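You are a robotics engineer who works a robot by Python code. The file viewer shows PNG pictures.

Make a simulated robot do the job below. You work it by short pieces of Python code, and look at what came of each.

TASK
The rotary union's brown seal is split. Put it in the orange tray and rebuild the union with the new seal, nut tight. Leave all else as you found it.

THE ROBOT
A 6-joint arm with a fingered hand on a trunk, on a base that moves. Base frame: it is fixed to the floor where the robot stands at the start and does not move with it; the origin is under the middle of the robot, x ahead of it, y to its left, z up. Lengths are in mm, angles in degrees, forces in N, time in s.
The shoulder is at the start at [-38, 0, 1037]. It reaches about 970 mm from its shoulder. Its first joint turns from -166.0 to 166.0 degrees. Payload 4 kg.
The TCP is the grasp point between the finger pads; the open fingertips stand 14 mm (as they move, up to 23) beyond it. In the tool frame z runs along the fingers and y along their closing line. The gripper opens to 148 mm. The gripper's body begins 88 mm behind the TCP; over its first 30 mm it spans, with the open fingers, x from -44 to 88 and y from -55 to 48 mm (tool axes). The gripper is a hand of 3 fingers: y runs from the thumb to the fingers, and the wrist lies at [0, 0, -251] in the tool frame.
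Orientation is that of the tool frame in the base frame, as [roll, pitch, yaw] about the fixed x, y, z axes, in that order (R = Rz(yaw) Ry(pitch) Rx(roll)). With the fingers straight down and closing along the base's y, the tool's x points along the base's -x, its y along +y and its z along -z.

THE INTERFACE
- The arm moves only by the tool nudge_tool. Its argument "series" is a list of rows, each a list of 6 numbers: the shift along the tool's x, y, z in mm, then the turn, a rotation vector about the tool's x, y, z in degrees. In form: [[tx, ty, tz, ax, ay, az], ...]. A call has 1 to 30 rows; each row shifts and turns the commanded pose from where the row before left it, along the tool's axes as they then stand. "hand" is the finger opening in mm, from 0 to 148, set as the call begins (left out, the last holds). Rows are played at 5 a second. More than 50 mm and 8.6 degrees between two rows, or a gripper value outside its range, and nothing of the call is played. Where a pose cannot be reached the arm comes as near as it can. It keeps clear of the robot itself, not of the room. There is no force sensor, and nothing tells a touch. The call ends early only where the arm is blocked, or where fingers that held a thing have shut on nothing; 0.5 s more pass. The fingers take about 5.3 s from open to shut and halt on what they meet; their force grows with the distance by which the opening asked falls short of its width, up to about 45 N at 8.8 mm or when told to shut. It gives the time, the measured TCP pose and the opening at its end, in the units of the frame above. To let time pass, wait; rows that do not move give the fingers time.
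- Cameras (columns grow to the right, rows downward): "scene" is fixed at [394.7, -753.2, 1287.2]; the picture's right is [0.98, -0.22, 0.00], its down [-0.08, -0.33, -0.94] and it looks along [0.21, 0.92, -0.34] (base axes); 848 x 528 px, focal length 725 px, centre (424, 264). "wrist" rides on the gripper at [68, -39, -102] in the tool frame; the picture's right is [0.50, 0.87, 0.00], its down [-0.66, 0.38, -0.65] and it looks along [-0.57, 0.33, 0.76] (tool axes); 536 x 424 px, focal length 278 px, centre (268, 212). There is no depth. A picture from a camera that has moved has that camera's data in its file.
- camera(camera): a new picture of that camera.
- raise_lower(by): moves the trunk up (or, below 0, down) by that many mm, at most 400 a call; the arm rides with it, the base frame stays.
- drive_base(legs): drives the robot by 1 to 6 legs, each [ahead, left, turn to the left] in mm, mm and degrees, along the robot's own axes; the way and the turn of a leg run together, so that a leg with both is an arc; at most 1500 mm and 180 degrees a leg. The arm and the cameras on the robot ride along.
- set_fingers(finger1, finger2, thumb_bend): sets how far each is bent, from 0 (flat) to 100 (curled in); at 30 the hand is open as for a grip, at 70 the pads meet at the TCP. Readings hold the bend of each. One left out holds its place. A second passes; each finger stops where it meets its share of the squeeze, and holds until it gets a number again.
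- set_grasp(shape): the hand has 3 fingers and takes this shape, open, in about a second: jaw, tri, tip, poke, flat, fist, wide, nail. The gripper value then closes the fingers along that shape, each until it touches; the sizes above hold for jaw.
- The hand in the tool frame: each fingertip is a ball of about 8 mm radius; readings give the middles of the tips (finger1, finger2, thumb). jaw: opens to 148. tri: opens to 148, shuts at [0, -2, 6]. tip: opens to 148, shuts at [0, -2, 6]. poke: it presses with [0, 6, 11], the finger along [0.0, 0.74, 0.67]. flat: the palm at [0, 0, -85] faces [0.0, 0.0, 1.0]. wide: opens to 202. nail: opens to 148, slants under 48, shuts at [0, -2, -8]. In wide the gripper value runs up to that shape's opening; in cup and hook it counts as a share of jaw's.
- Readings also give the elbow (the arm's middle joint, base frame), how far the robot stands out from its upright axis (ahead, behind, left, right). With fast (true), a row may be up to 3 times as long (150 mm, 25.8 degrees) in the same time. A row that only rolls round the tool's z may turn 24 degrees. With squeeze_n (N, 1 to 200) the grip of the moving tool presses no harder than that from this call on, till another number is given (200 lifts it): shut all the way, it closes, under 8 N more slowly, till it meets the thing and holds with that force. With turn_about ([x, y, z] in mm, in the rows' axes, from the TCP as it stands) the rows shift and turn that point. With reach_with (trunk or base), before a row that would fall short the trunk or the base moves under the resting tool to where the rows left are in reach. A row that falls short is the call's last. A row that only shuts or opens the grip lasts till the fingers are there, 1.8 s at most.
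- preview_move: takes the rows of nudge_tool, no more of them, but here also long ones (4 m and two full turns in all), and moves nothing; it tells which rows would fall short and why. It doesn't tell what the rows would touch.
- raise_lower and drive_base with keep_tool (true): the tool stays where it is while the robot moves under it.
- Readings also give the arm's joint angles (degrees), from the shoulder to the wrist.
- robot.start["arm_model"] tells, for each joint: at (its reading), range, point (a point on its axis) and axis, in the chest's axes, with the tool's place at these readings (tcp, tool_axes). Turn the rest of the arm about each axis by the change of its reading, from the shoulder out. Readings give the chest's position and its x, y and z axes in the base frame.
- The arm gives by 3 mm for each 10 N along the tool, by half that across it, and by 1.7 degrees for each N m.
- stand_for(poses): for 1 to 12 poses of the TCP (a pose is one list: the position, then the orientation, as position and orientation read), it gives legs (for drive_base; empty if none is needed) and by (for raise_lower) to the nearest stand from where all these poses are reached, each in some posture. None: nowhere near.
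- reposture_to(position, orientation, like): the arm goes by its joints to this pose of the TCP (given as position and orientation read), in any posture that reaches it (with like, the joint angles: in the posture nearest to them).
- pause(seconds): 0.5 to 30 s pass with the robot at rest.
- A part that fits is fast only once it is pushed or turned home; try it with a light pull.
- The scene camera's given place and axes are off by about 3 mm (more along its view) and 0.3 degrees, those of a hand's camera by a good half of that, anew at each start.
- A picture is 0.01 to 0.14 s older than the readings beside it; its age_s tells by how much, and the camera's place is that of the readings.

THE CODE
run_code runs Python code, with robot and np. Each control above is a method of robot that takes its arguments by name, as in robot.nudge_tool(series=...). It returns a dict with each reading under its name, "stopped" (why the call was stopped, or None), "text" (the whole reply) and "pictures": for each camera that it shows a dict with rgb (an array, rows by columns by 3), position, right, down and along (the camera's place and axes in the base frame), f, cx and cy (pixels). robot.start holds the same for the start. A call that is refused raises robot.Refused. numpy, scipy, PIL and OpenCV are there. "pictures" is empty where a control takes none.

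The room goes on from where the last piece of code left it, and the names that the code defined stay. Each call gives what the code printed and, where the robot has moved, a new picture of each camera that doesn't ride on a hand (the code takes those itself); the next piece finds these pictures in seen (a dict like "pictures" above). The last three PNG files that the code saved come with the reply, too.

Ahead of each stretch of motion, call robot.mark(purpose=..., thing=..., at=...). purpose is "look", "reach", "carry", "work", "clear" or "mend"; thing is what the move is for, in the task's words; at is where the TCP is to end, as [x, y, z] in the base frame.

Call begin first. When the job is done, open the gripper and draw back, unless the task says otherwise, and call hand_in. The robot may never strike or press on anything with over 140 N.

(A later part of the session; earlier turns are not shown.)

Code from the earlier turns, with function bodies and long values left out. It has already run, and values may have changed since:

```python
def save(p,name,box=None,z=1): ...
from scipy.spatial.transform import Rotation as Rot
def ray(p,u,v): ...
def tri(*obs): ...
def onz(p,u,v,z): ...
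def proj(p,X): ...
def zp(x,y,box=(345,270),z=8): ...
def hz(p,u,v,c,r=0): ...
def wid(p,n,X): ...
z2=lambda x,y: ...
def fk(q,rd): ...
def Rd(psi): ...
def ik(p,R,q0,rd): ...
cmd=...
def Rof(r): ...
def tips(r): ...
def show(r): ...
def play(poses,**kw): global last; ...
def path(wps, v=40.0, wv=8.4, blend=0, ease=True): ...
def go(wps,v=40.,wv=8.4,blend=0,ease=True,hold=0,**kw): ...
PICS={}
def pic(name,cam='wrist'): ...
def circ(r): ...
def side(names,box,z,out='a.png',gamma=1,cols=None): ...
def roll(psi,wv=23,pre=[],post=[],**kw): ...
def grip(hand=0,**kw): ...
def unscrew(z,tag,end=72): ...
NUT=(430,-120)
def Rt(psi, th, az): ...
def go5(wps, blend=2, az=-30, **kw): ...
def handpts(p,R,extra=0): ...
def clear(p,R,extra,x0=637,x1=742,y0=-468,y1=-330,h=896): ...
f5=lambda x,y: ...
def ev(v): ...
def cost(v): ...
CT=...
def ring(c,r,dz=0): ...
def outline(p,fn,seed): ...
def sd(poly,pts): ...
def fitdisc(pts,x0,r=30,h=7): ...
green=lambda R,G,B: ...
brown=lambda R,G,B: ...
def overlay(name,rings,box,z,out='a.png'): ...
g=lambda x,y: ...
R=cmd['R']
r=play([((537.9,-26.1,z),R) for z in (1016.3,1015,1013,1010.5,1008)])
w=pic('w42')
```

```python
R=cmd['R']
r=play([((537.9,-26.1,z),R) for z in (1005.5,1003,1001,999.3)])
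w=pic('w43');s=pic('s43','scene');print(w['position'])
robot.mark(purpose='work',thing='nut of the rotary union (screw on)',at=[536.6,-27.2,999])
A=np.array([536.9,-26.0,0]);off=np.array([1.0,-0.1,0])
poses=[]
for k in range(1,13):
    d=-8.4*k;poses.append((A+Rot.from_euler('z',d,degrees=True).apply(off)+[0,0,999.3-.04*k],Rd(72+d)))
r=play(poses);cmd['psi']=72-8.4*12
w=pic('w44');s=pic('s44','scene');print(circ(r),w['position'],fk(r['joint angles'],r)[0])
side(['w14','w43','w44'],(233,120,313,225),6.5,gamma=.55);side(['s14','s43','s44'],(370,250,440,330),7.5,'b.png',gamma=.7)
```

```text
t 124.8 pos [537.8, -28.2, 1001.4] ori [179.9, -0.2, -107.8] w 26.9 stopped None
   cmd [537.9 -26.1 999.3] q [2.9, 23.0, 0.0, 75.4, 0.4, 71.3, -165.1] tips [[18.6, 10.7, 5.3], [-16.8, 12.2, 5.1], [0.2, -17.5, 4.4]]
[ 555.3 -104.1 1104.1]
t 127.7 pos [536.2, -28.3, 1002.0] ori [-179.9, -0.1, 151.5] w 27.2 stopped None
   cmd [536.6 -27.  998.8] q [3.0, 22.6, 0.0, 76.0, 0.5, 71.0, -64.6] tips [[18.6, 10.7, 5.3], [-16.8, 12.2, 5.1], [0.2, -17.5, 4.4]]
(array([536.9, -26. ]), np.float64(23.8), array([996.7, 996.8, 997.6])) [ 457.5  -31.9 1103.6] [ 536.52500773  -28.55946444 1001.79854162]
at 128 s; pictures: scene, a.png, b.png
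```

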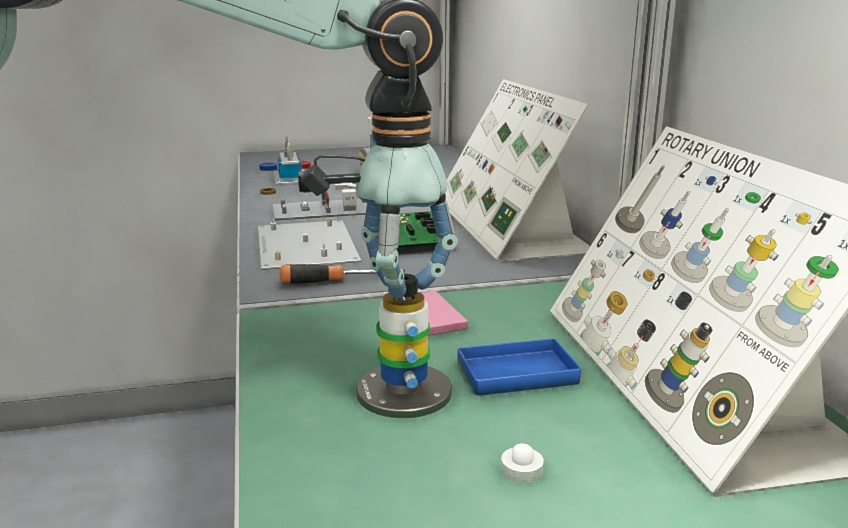

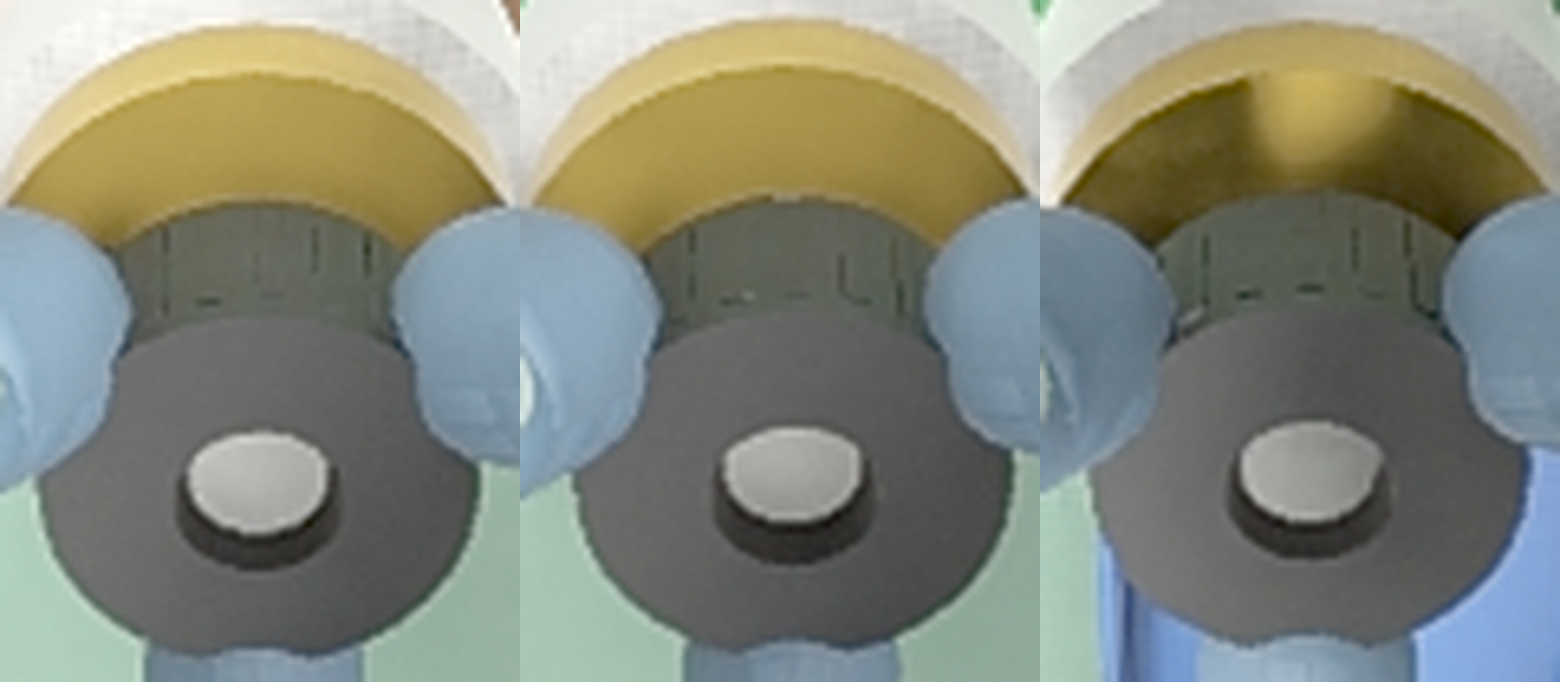

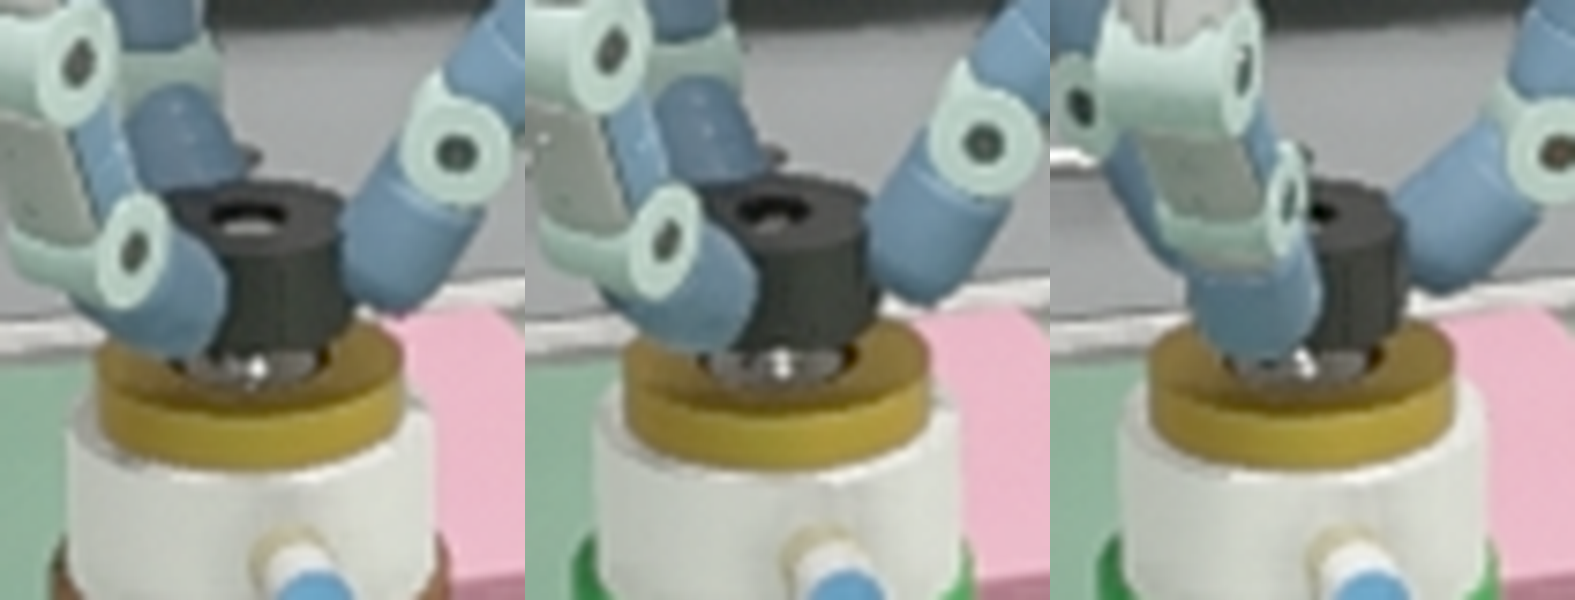

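```python
UX,UY=536.9,-25.9
r=roll(-258,wv=22,pre=[(UX,UY,998.8)])
pic('w45');print(PICS['w45']['position'])
def screw(z,tag,end=-258,sq=25,wv=22,dz=1.0,start=72):
    r=roll(start,pre=[(UX,UY,z)]*3,hand=42)
    r=grip(squeeze_n=sq)
    print(circ(r));a=pic('wc'+tag)
    r=roll(end,wv=wv,pre=[(UX,UY,z-dz)])
    print(circ(r),fk(r['joint angles'],r)[0])
    w=pic('wd'+tag);s=pic('sd'+tag,'scene');print('rise',w['position'][2]-a['position'][2])
screw(999,'2',dz=1.5)
side(['w45','wc2','wd2'],(233,120,313,225),6.5,gamma=.55);side(['s0','s43','sd2'],(350,255,460,425),4.5,'b.png',gamma=.7)
```

```text
t 130.8 pos [538.6, -26.3, 1001.4] ori [179.7, -0.2, -78.3] w 27.0 stopped None
   cmd [536.9 -25.9 998.8] q [2.7, 23.1, 0.0, 75.4, 0.3, 71.2, 165.5] tips [[18.6, 10.7, 5.3], [-16.1, 12.7, 5.0], [0.2, -17.5, 4.4]]
[ 591.1  -85.  1102.6]
t 135.6 pos [538.0, -26.1, 1000.5] ori [179.8, -0.1, -107.8] w 43.4 stopped None
   cmd [536.9 -25.9 999. ] q [2.9, 22.8, 0.0, 75.9, 0.5, 70.9, -165.3] tips [[24.1, 14.4, 6.0], [-24.8, 15.3, 4.6], [-0.3, -30.2, 6.0]]
t 136.8 pos [538.4, -25.9, 1000.0] ori [179.7, -0.2, -108.0] w 25.4 stopped None
   cmd [536.9 -25.9 999. ] q [2.8, 23.0, 0.0, 75.8, 0.4, 71.0, -165.0] tips [[19.3, 11.0, 5.6], [-17.4, 9.7, 6.4], [0.4, -19.7, 5.3]]
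(array([537.1, -26.8]), np.float64(25.3), array([994.5, 993.6, 994.6]))
t 140.8 pos [537.4, -26.1, 997.2] ori [-180.0, 0.0, -77.9] w 26.5 stopped None
   cmd [536.9 -25.9 997.5] q [2.9, 22.8, 0.0, 76.4, 0.6, 70.3, 164.9] tips [[18.1, 11.4, 5.1], [-16.9, 9.5, 4.6], [0.1, -19.5, 5.4]]
(array([537.1, -27.3]), np.float64(24.2), array([992.1, 992.6, 991.8])) [537.58843223 -26.63017915 997.18063096]
rise -3.2999999999999545
at 141 s; pictures: scene, a.png, b.png
```

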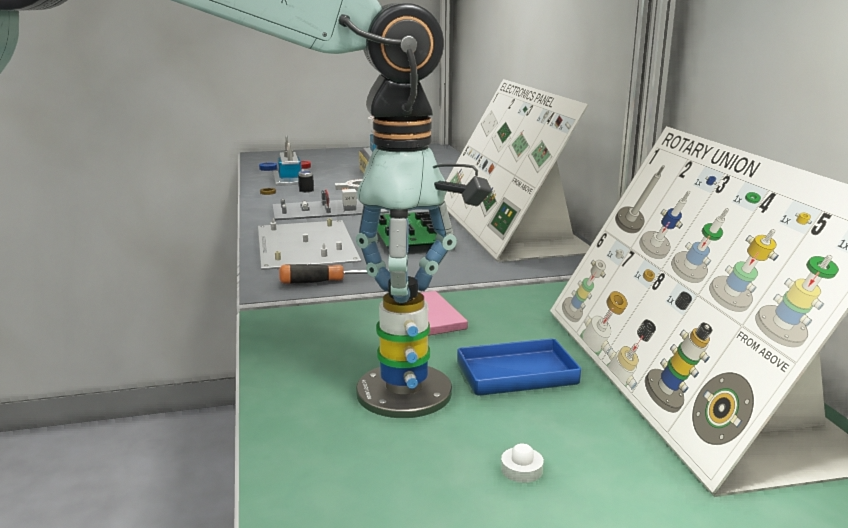

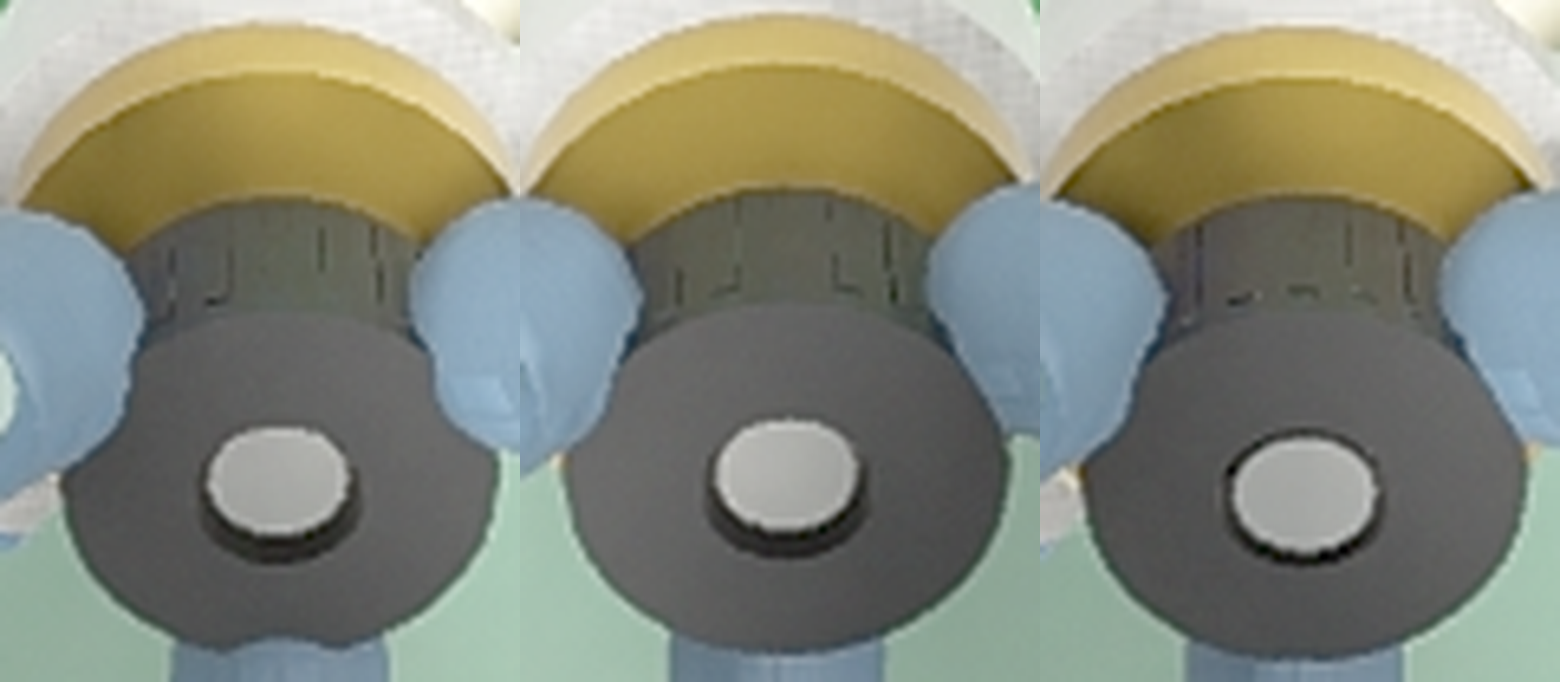

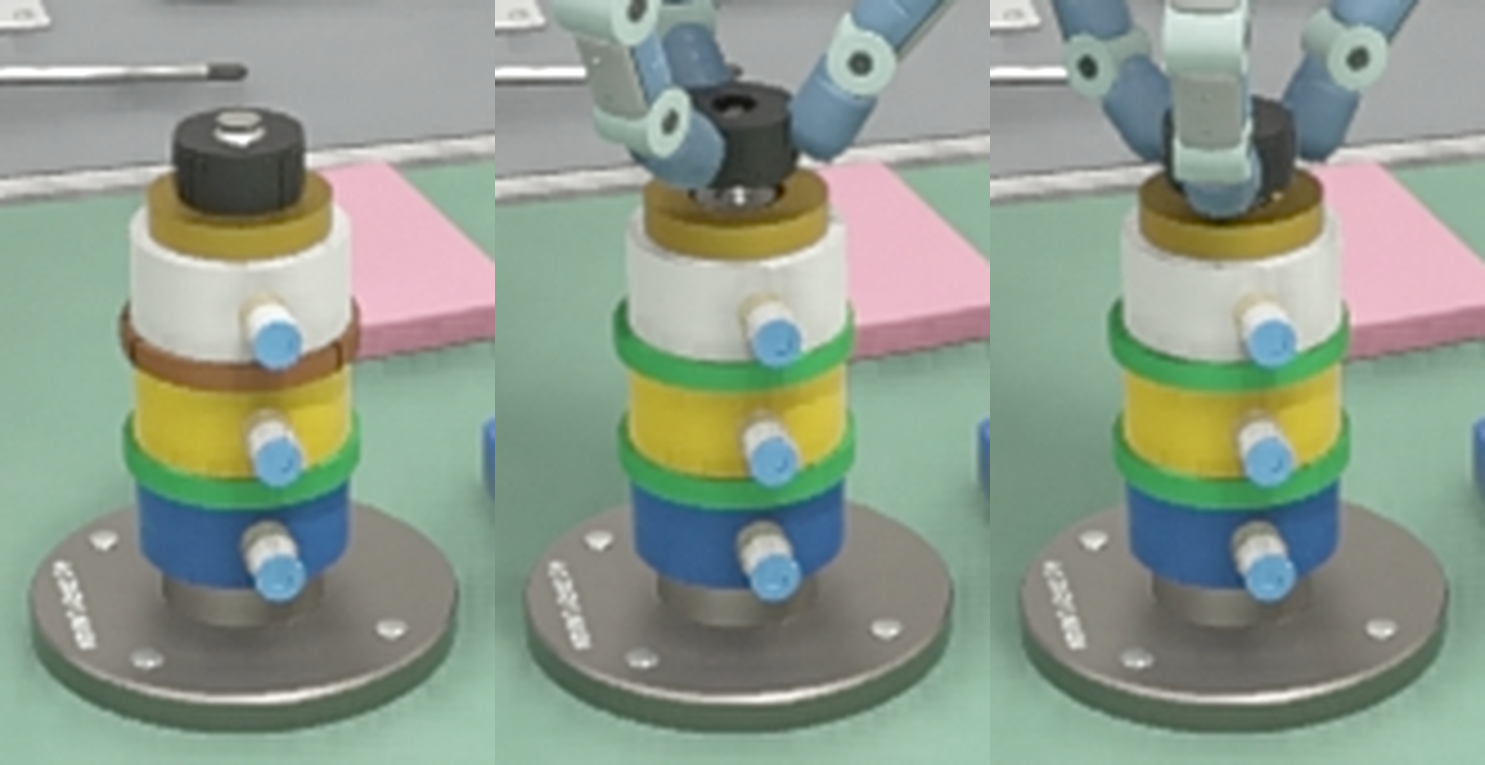

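```python
UX,UY=536.5,-26.2
screw(997.7,'3',dz=1.0)
screw(996.7,'4',dz=.3)
side(['w3','wd3','wd4'],(233,120,313,225),6.5,gamma=.55);side(['s3','sd3','sd4'],(350,255,460,425),4.5,'b.png',gamma=.7)
```

```text
t 145.6 pos [537.5, -25.7, 997.4] ori [180.0, -0.2, -107.9] w 43.6 stopped None
   cmd [536.5 -26.2 997.7] q [2.7, 22.9, 0.0, 76.3, 0.2, 70.5, -164.8] tips [[25.4, 14.6, 5.3], [-26.0, 14.4, 6.0], [-0.7, -28.9, 5.2]]
t 147.0 pos [537.4, -26.1, 996.7] ori [180.0, -0.2, -107.9] w 26.5 stopped None
   cmd [536.5 -26.2 997.7] q [2.7, 22.9, 0.0, 76.4, 0.2, 70.4, -164.8] tips [[17.7, 11.5, 6.0], [-16.8, 10.5, 5.1], [0.0, -20.2, 5.1]]
(array([537. , -26.8]), np.float64(24.8), array([990.8, 991.5, 991.6]))
t 151.8 pos [537.4, -26.1, 996.3] ori [179.7, -0.1, -77.7] w 25.4 stopped None
   cmd [536.5 -26.2 996.7] q [2.8, 22.9, 0.0, 76.5, 0.4, 70.3, 164.7] tips [[17.7, 11.5, 6.0], [-18.0, 10.7, 5.3], [0.0, -20.2, 5.1]]
(array([536.9, -26.3]), np.float64(25.5), array([990.4, 991. , 991.1])) [537.41946261 -26.28420163 995.21781822]
rise -1.2999999999999545
t 157.3 pos [538.1, -27.5, 997.9] ori [-179.9, -0.3, -108.0] w 42.5 stopped None
   cmd [536.5 -26.2 996.7] q [2.9, 22.9, 0.0, 76.3, 0.3, 70.4, -164.9] tips [[24.7, 14.6, 5.3], [-25.9, 14.0, 5.7], [-0.3, -29.3, 6.2]]
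t 159.3 pos [537.0, -27.6, 995.9] ori [-180.0, -0.3, -108.0] w 27.5 stopped None
   cmd [536.5 -26.2 996.7] q [2.9, 22.9, 0.0, 76.4, 0.3, 70.3, -164.8] tips [[18.5, 10.4, 5.3], [-17.8, 10.5, 5.0], [-0.1, -19.7, 5.9]]
(array([536.1, -27.7]), np.float64(25.1), array([990.7, 990.8, 990. ]))
t 163.3 pos [537.0, -27.9, 994.5] ori [180.0, -0.3, -77.7] w 27.5 stopped None
   cmd [536.5 -26.2 996.4] q [2.9, 22.8, 0.0, 76.8, 0.4, 69.8, 164.7] tips [[18.5, 10.4, 5.3], [-17.8, 10.5, 5.0], [-0.1, -19.7, 5.9]]
(array([536.3, -28.4]), np.float64(25.1), array([989.3, 989.4, 988.6])) [537.88372433 -27.63972885 994.45256191]
rise -0.6000000000001364
at 163 s; pictures: scene, a.png, b.png
```

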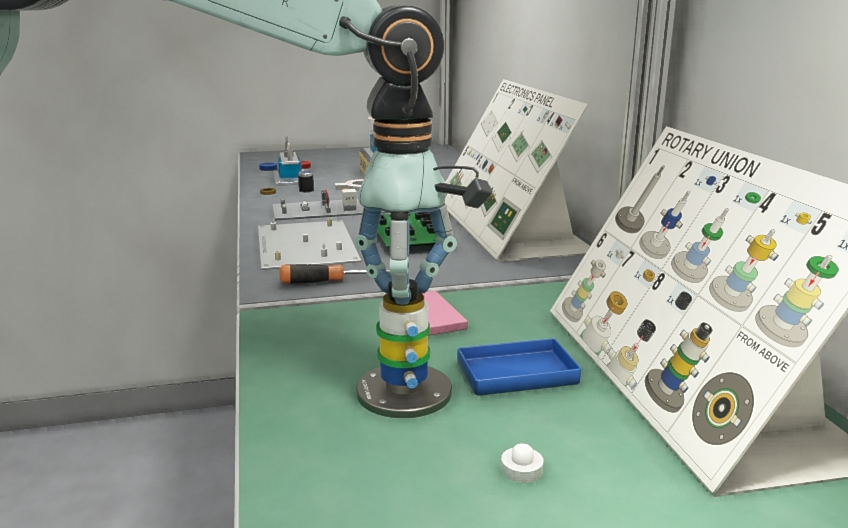

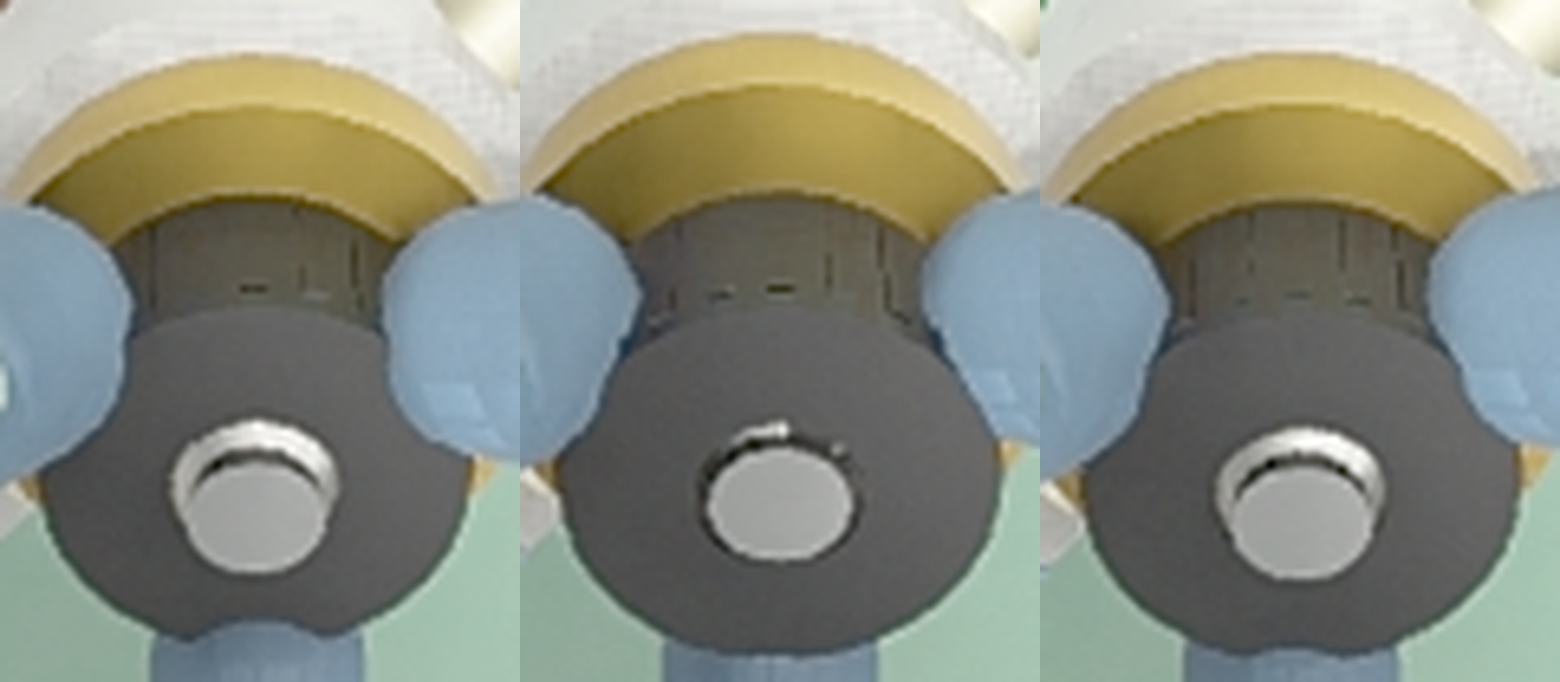

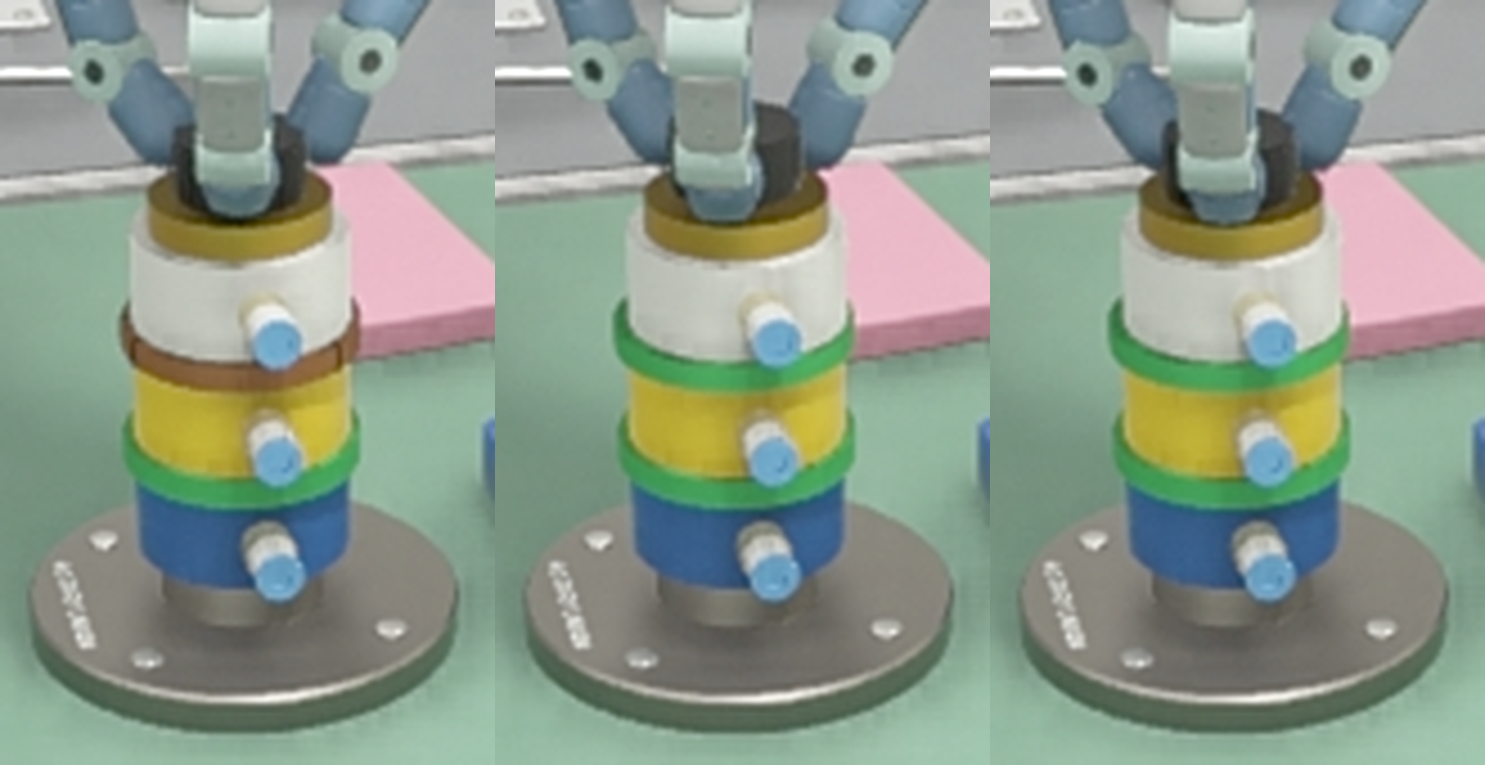

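```python
robot.mark(purpose='work',thing='nut of the rotary union (tighten)',at=[536.6,-27.2,996])
screw(996.5,'5',start=-10,end=-115,sq=200,wv=18,dz=.3)
def lag(r): return round((r['orientation'][2]-(180+cmd['psi'])+180)%360-180,2)
print('lag',lag(last))
names=['wc5','wd5']
for k in range(3):
    p=cmd['psi'];r=play([(cmd['p'],Rd(p-5)),(cmd['p'],Rd(p-10))]);cmd['psi']=p-10
    n='wt%d'%k;pic(n);names.append(n);print('psi',cmd['psi'],'lag',lag(r))
    if lag(r)>1.0 or r['stopped']: break
pic('st','scene')
side(['w3']+names,(223,120,323,225),5,gamma=.55,cols=3);side(['s0','sd4','st'],(350,255,460,425),4.5,'b.png',gamma=.7)
```

```text
t 168.0 pos [535.6, -27.7, 998.2] ori [-179.9, -0.1, 170.2] w 40.5 stopped None
   cmd [536.5 -26.2 996.5] q [3.0, 22.8, 0.0, 76.5, 0.5, 70.3, -83.2] tips [[25.2, 14.0, 5.3], [-24.5, 15.1, 6.0], [-0.2, -29.0, 6.2]]
t 169.4 pos [535.9, -28.0, 994.9] ori [-179.9, -0.1, 170.1] w 26.3 stopped None
   cmd [536.5 -26.2 996.5] q [3.0, 22.8, 0.0, 76.6, 0.5, 70.2, -83.1] tips [[18.3, 10.7, 5.1], [-16.9, 11.3, 5.1], [-0.1, -18.2, 5.6]]
(array([535.6, -26.2]), np.float64(23.8), array([989.8, 989.8, 989.3]))
t 171.6 pos [535.8, -27.8, 995.1] ori [-179.7, 0.0, 65.3] w 26.2 stopped None
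   cmd [536.5 -26.2 996.2] q [3.0, 22.9, 0.0, 76.6, 0.7, 70.3, 21.6] tips [[18.7, 9.6, 4.5], [-16.4, 11.1, 4.8], [0.2, -19.0, 5.2]]
(array([536.9, -27.5]), np.float64(23.9), array([990.5, 990.2, 990. ])) [536.33049507 -27.60918946 994.99867738]
rise -1.3999999999998636
lag 0.3
t 172.4 pos [535.6, -27.5, 995.1] ori [-179.6, 0.1, 55.3] w 26.2 stopped None
   cmd [536.5 -26.2 996.2] q [2.9, 22.9, 0.0, 76.7, 0.6, 70.3, 31.7] tips [[18.7, 9.6, 4.5], [-17.3, 11.2, 5.2], [0.2, -19.0, 5.2]]
psi -125.0 lag 0.3
t 173.0 pos [535.6, -27.3, 995.1] ori [-179.8, 0.2, 45.6] w 26.2 stopped None
   cmd [536.5 -26.2 996.2] q [2.9, 22.8, 0.0, 76.7, 0.5, 70.3, 41.4] tips [[18.7, 9.6, 4.5], [-17.3, 11.2, 5.2], [0.2, -19.0, 5.2]]
psi -135.0 lag 0.6
t 173.8 pos [534.5, -26.3, 994.4] ori [-179.8, 0.3, 35.5] w 26.2 stopped None
   cmd [536.5 -26.2 996.2] q [2.8, 22.9, 0.0, 76.6, 0.5, 70.3, 51.6] tips [[18.7, 9.6, 4.5], [-17.3, 11.2, 5.2], [0.2, -19.0, 5.2]]
psi -145.0 lag 0.5
at 174 s; pictures: scene, a.png, b.png
```

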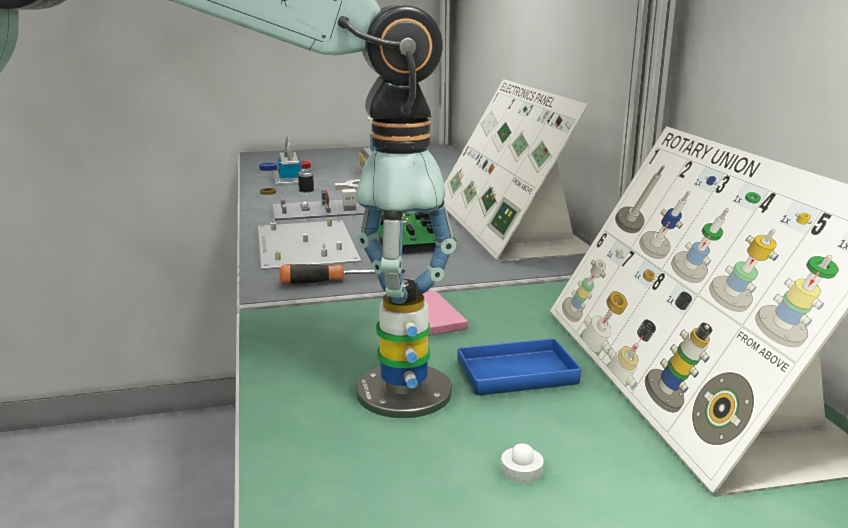

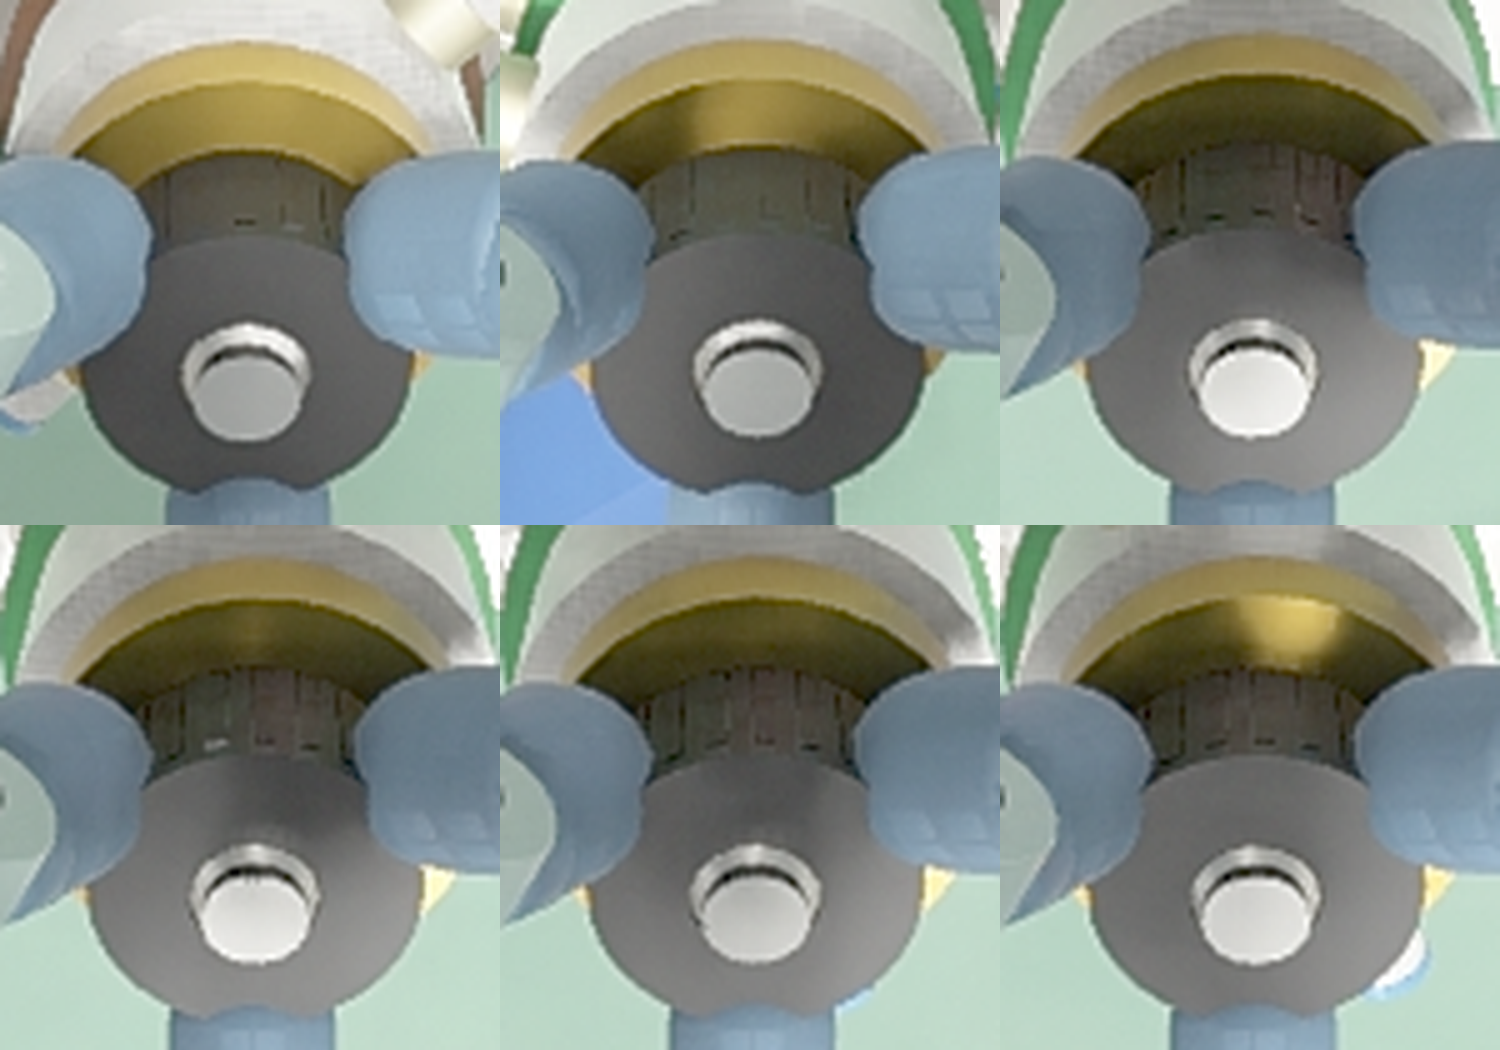

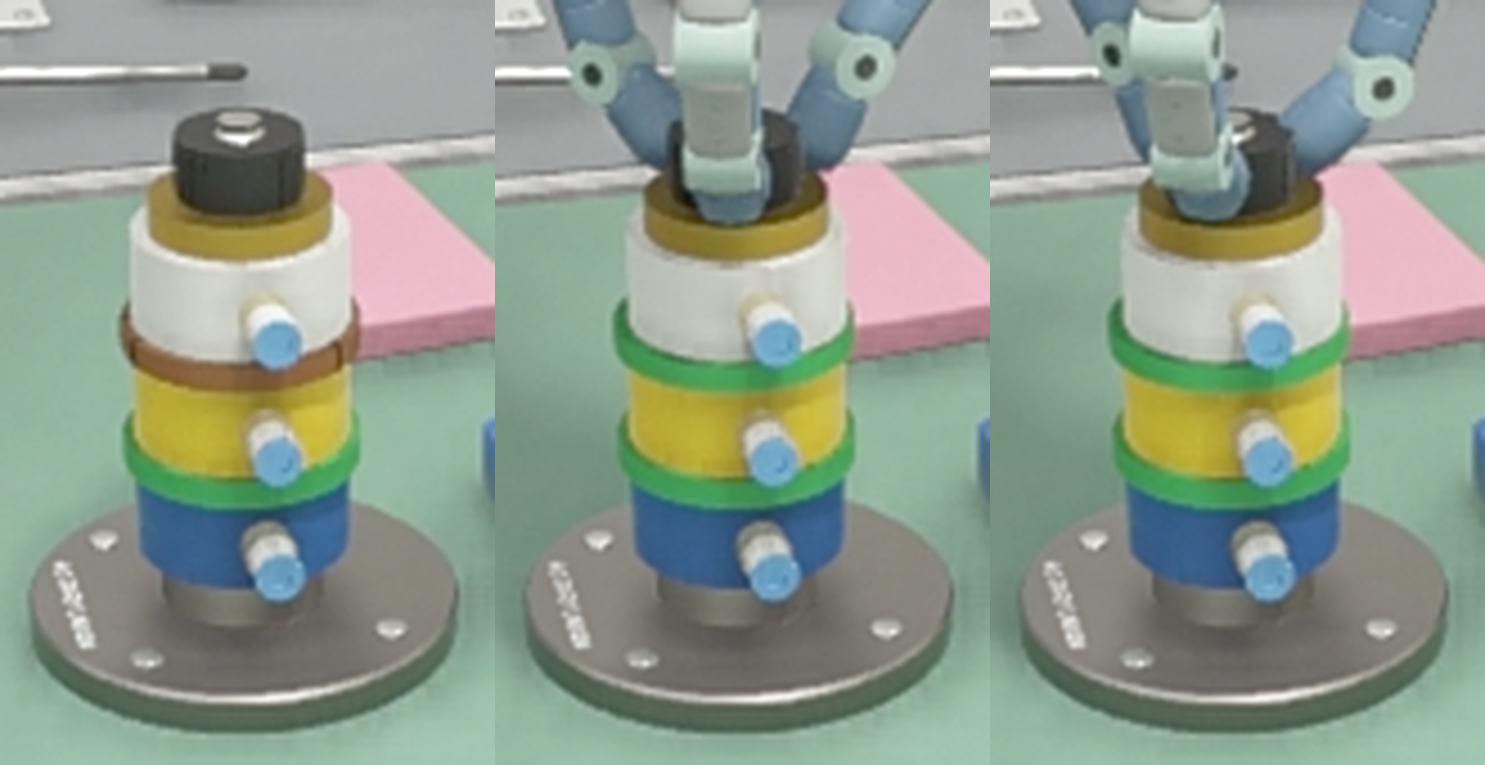

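```python
names=['wt2']
for k in range(3,6):
    p=cmd['psi'];r=play([(cmd['p'],Rd(p-6)),(cmd['p'],Rd(p-12))]);cmd['psi']=p-12
    n='wt%d'%k;pic(n);names.append(n);print('psi',cmd['psi'],'lag',lag(r))
    if lag(r)>1.1 or r['stopped']: break
pic('st2','scene')
side(names,(223,120,323,225),6,gamma=.55,cols=2);side(['s0','st','st2'],(350,255,460,425),4.5,'b.png',gamma=.7)
```

```text
t 174.5 pos [534.6, -26.1, 994.3] ori [-179.8, 0.3, 23.5] w 26.2 stopped None
   cmd [536.5 -26.2 996.2] q [2.9, 22.9, 0.0, 76.7, 0.6, 70.3, 63.5] tips [[18.7, 9.6, 4.5], [-17.3, 11.2, 5.2], [0.2, -19.0, 5.2]]
psi -157.0 lag 0.5
t 175.2 pos [534.9, -25.9, 994.3] ori [-179.8, 0.3, 11.7] w 26.2 stopped None
   cmd [536.5 -26.2 996.2] q [2.9, 22.9, 0.0, 76.7, 0.6, 70.2, 75.3] tips [[18.7, 9.6, 4.5], [-17.3, 11.2, 5.2], [0.2, -19.0, 5.2]]
psi -169.0 lag 0.7
t 175.9 pos [534.8, -25.8, 994.2] ori [-179.7, 0.2, -0.2] w 26.2 stopped None
   cmd [536.5 -26.2 996.2] q [2.9, 22.8, 0.0, 76.8, 0.8, 70.1, 87.0] tips [[18.7, 9.6, 4.5], [-15.4, 11.0, 4.8], [0.2, -17.7, 4.3]]
psi -181.0 lag 0.8
at 176 s; pictures: scene, a.png, b.png
```

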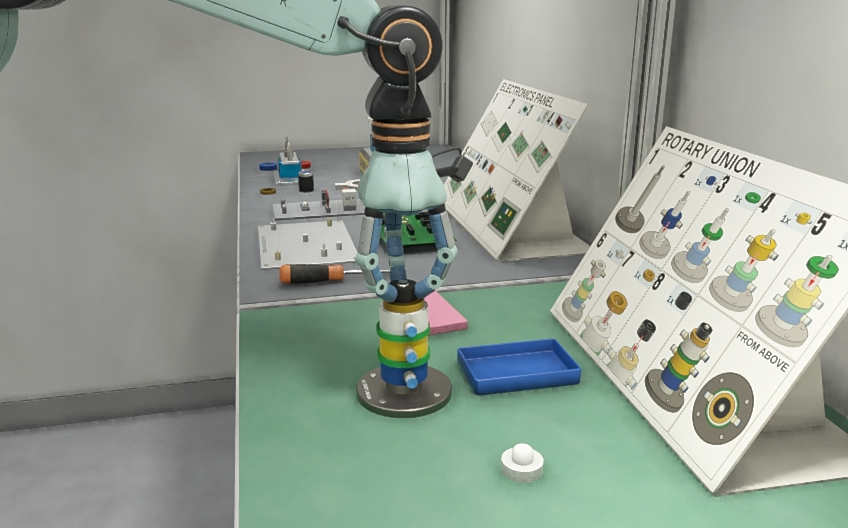

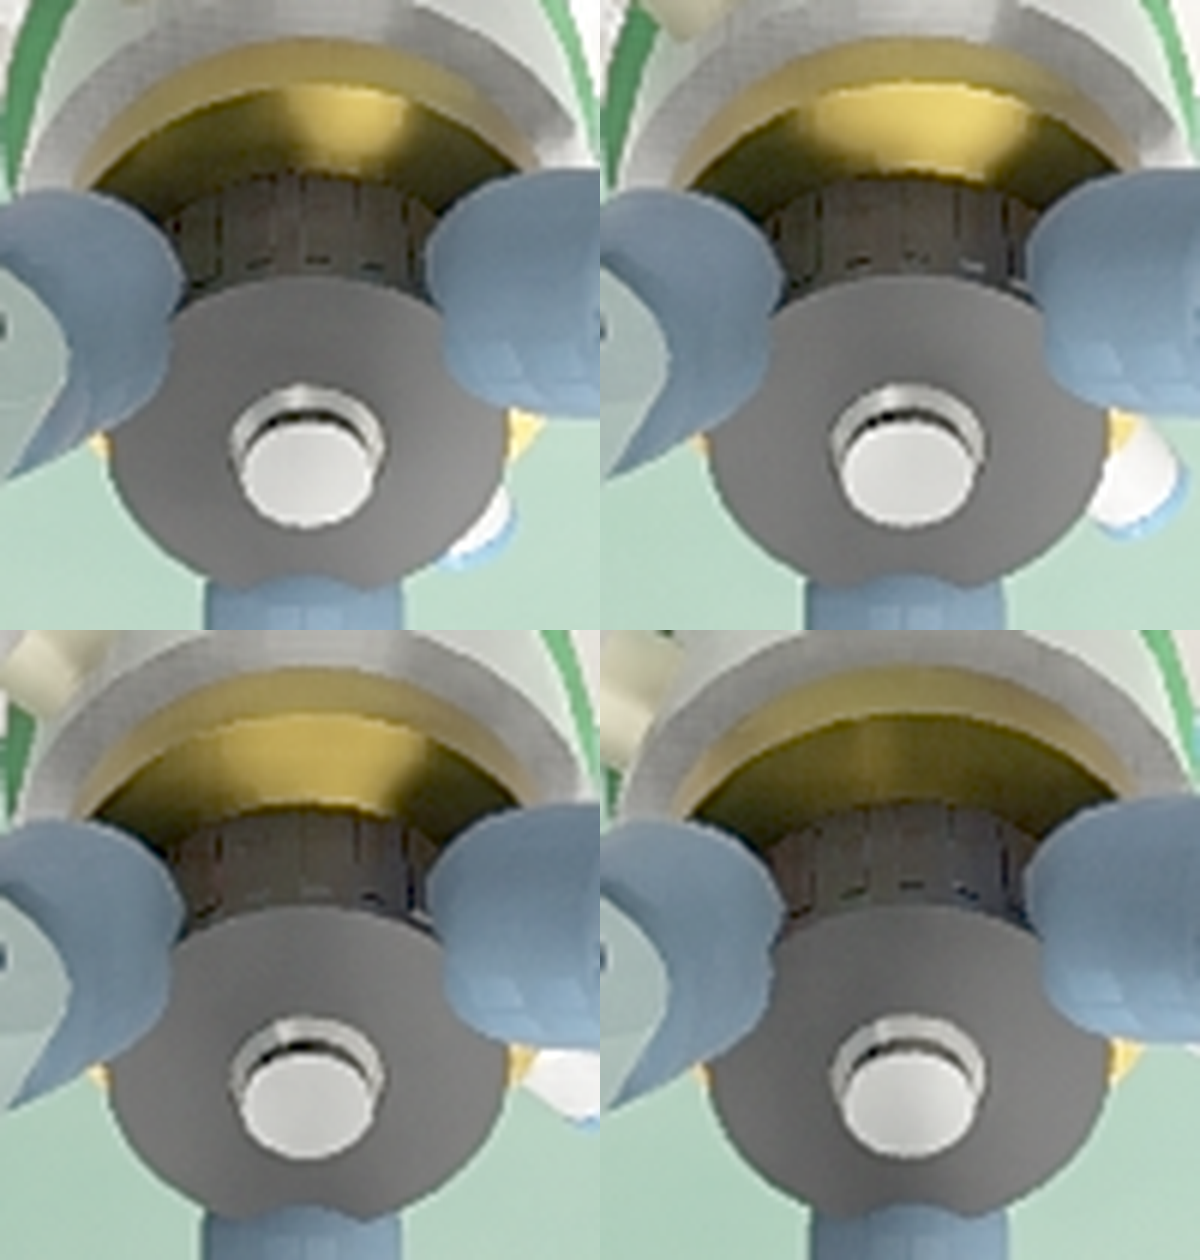

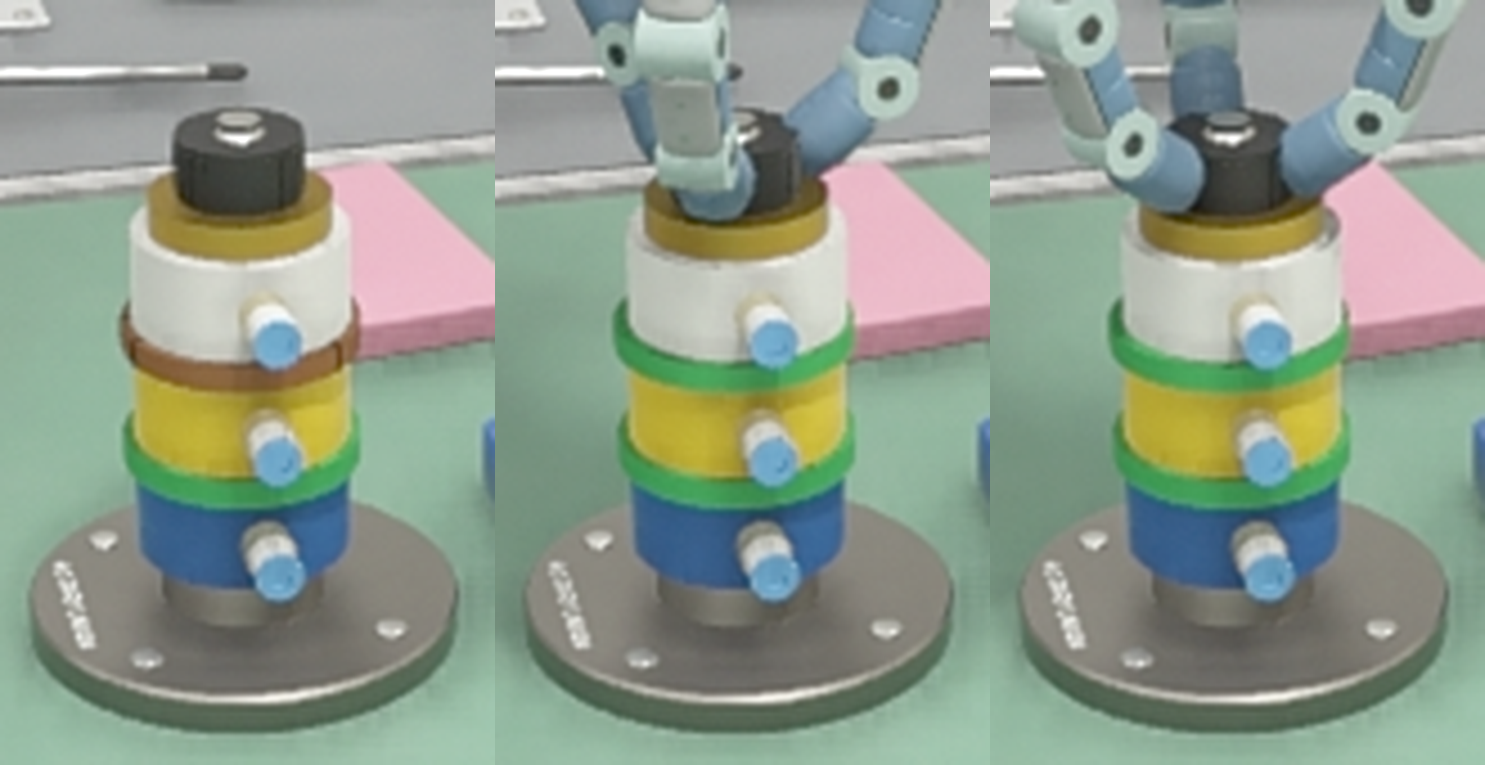

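```python
names=['wt4','wt5']
for k in range(6,8):
    p=cmd['psi'];r=play([(cmd['p'],Rd(p-4)),(cmd['p'],Rd(p-8))]);cmd['psi']=p-8
    n='wt%d'%k;pic(n);names.append(n);print('psi',cmd['psi'],'lag',lag(r))
    if lag(r)>1.4 or r['stopped']: break
pic('st3','scene')
side(names,(223,120,323,225),6,gamma=.55,cols=2);side(['s0','st2','st3'],(350,255,460,425),4.5,'b.png',gamma=.7)
```

```text
t 176.6 pos [535.9, -26.9, 994.4] ori [179.9, 0.3, -8.2] w 26.2 stopped None
   cmd [536.5 -26.2 996.2] q [2.8, 22.9, 0.0, 76.6, 0.4, 70.2, 95.3] tips [[18.9, 8.6, 4.9], [-15.4, 11.0, 4.8], [0.2, -17.7, 4.3]]
psi -189.0 lag 0.8
t 177.4 pos [535.9, -26.7, 994.4] ori [180.0, 0.1, -16.2] w 26.2 stopped None
   cmd [536.5 -26.2 996.2] q [2.8, 22.7, 0.0, 76.9, 0.5, 69.9, 103.2] tips [[18.9, 8.6, 4.9], [-16.2, 11.9, 4.9], [0.2, -17.7, 4.3]]
psi -197.0 lag 0.8
at 177 s; pictures: scene, a.png, b.png
```

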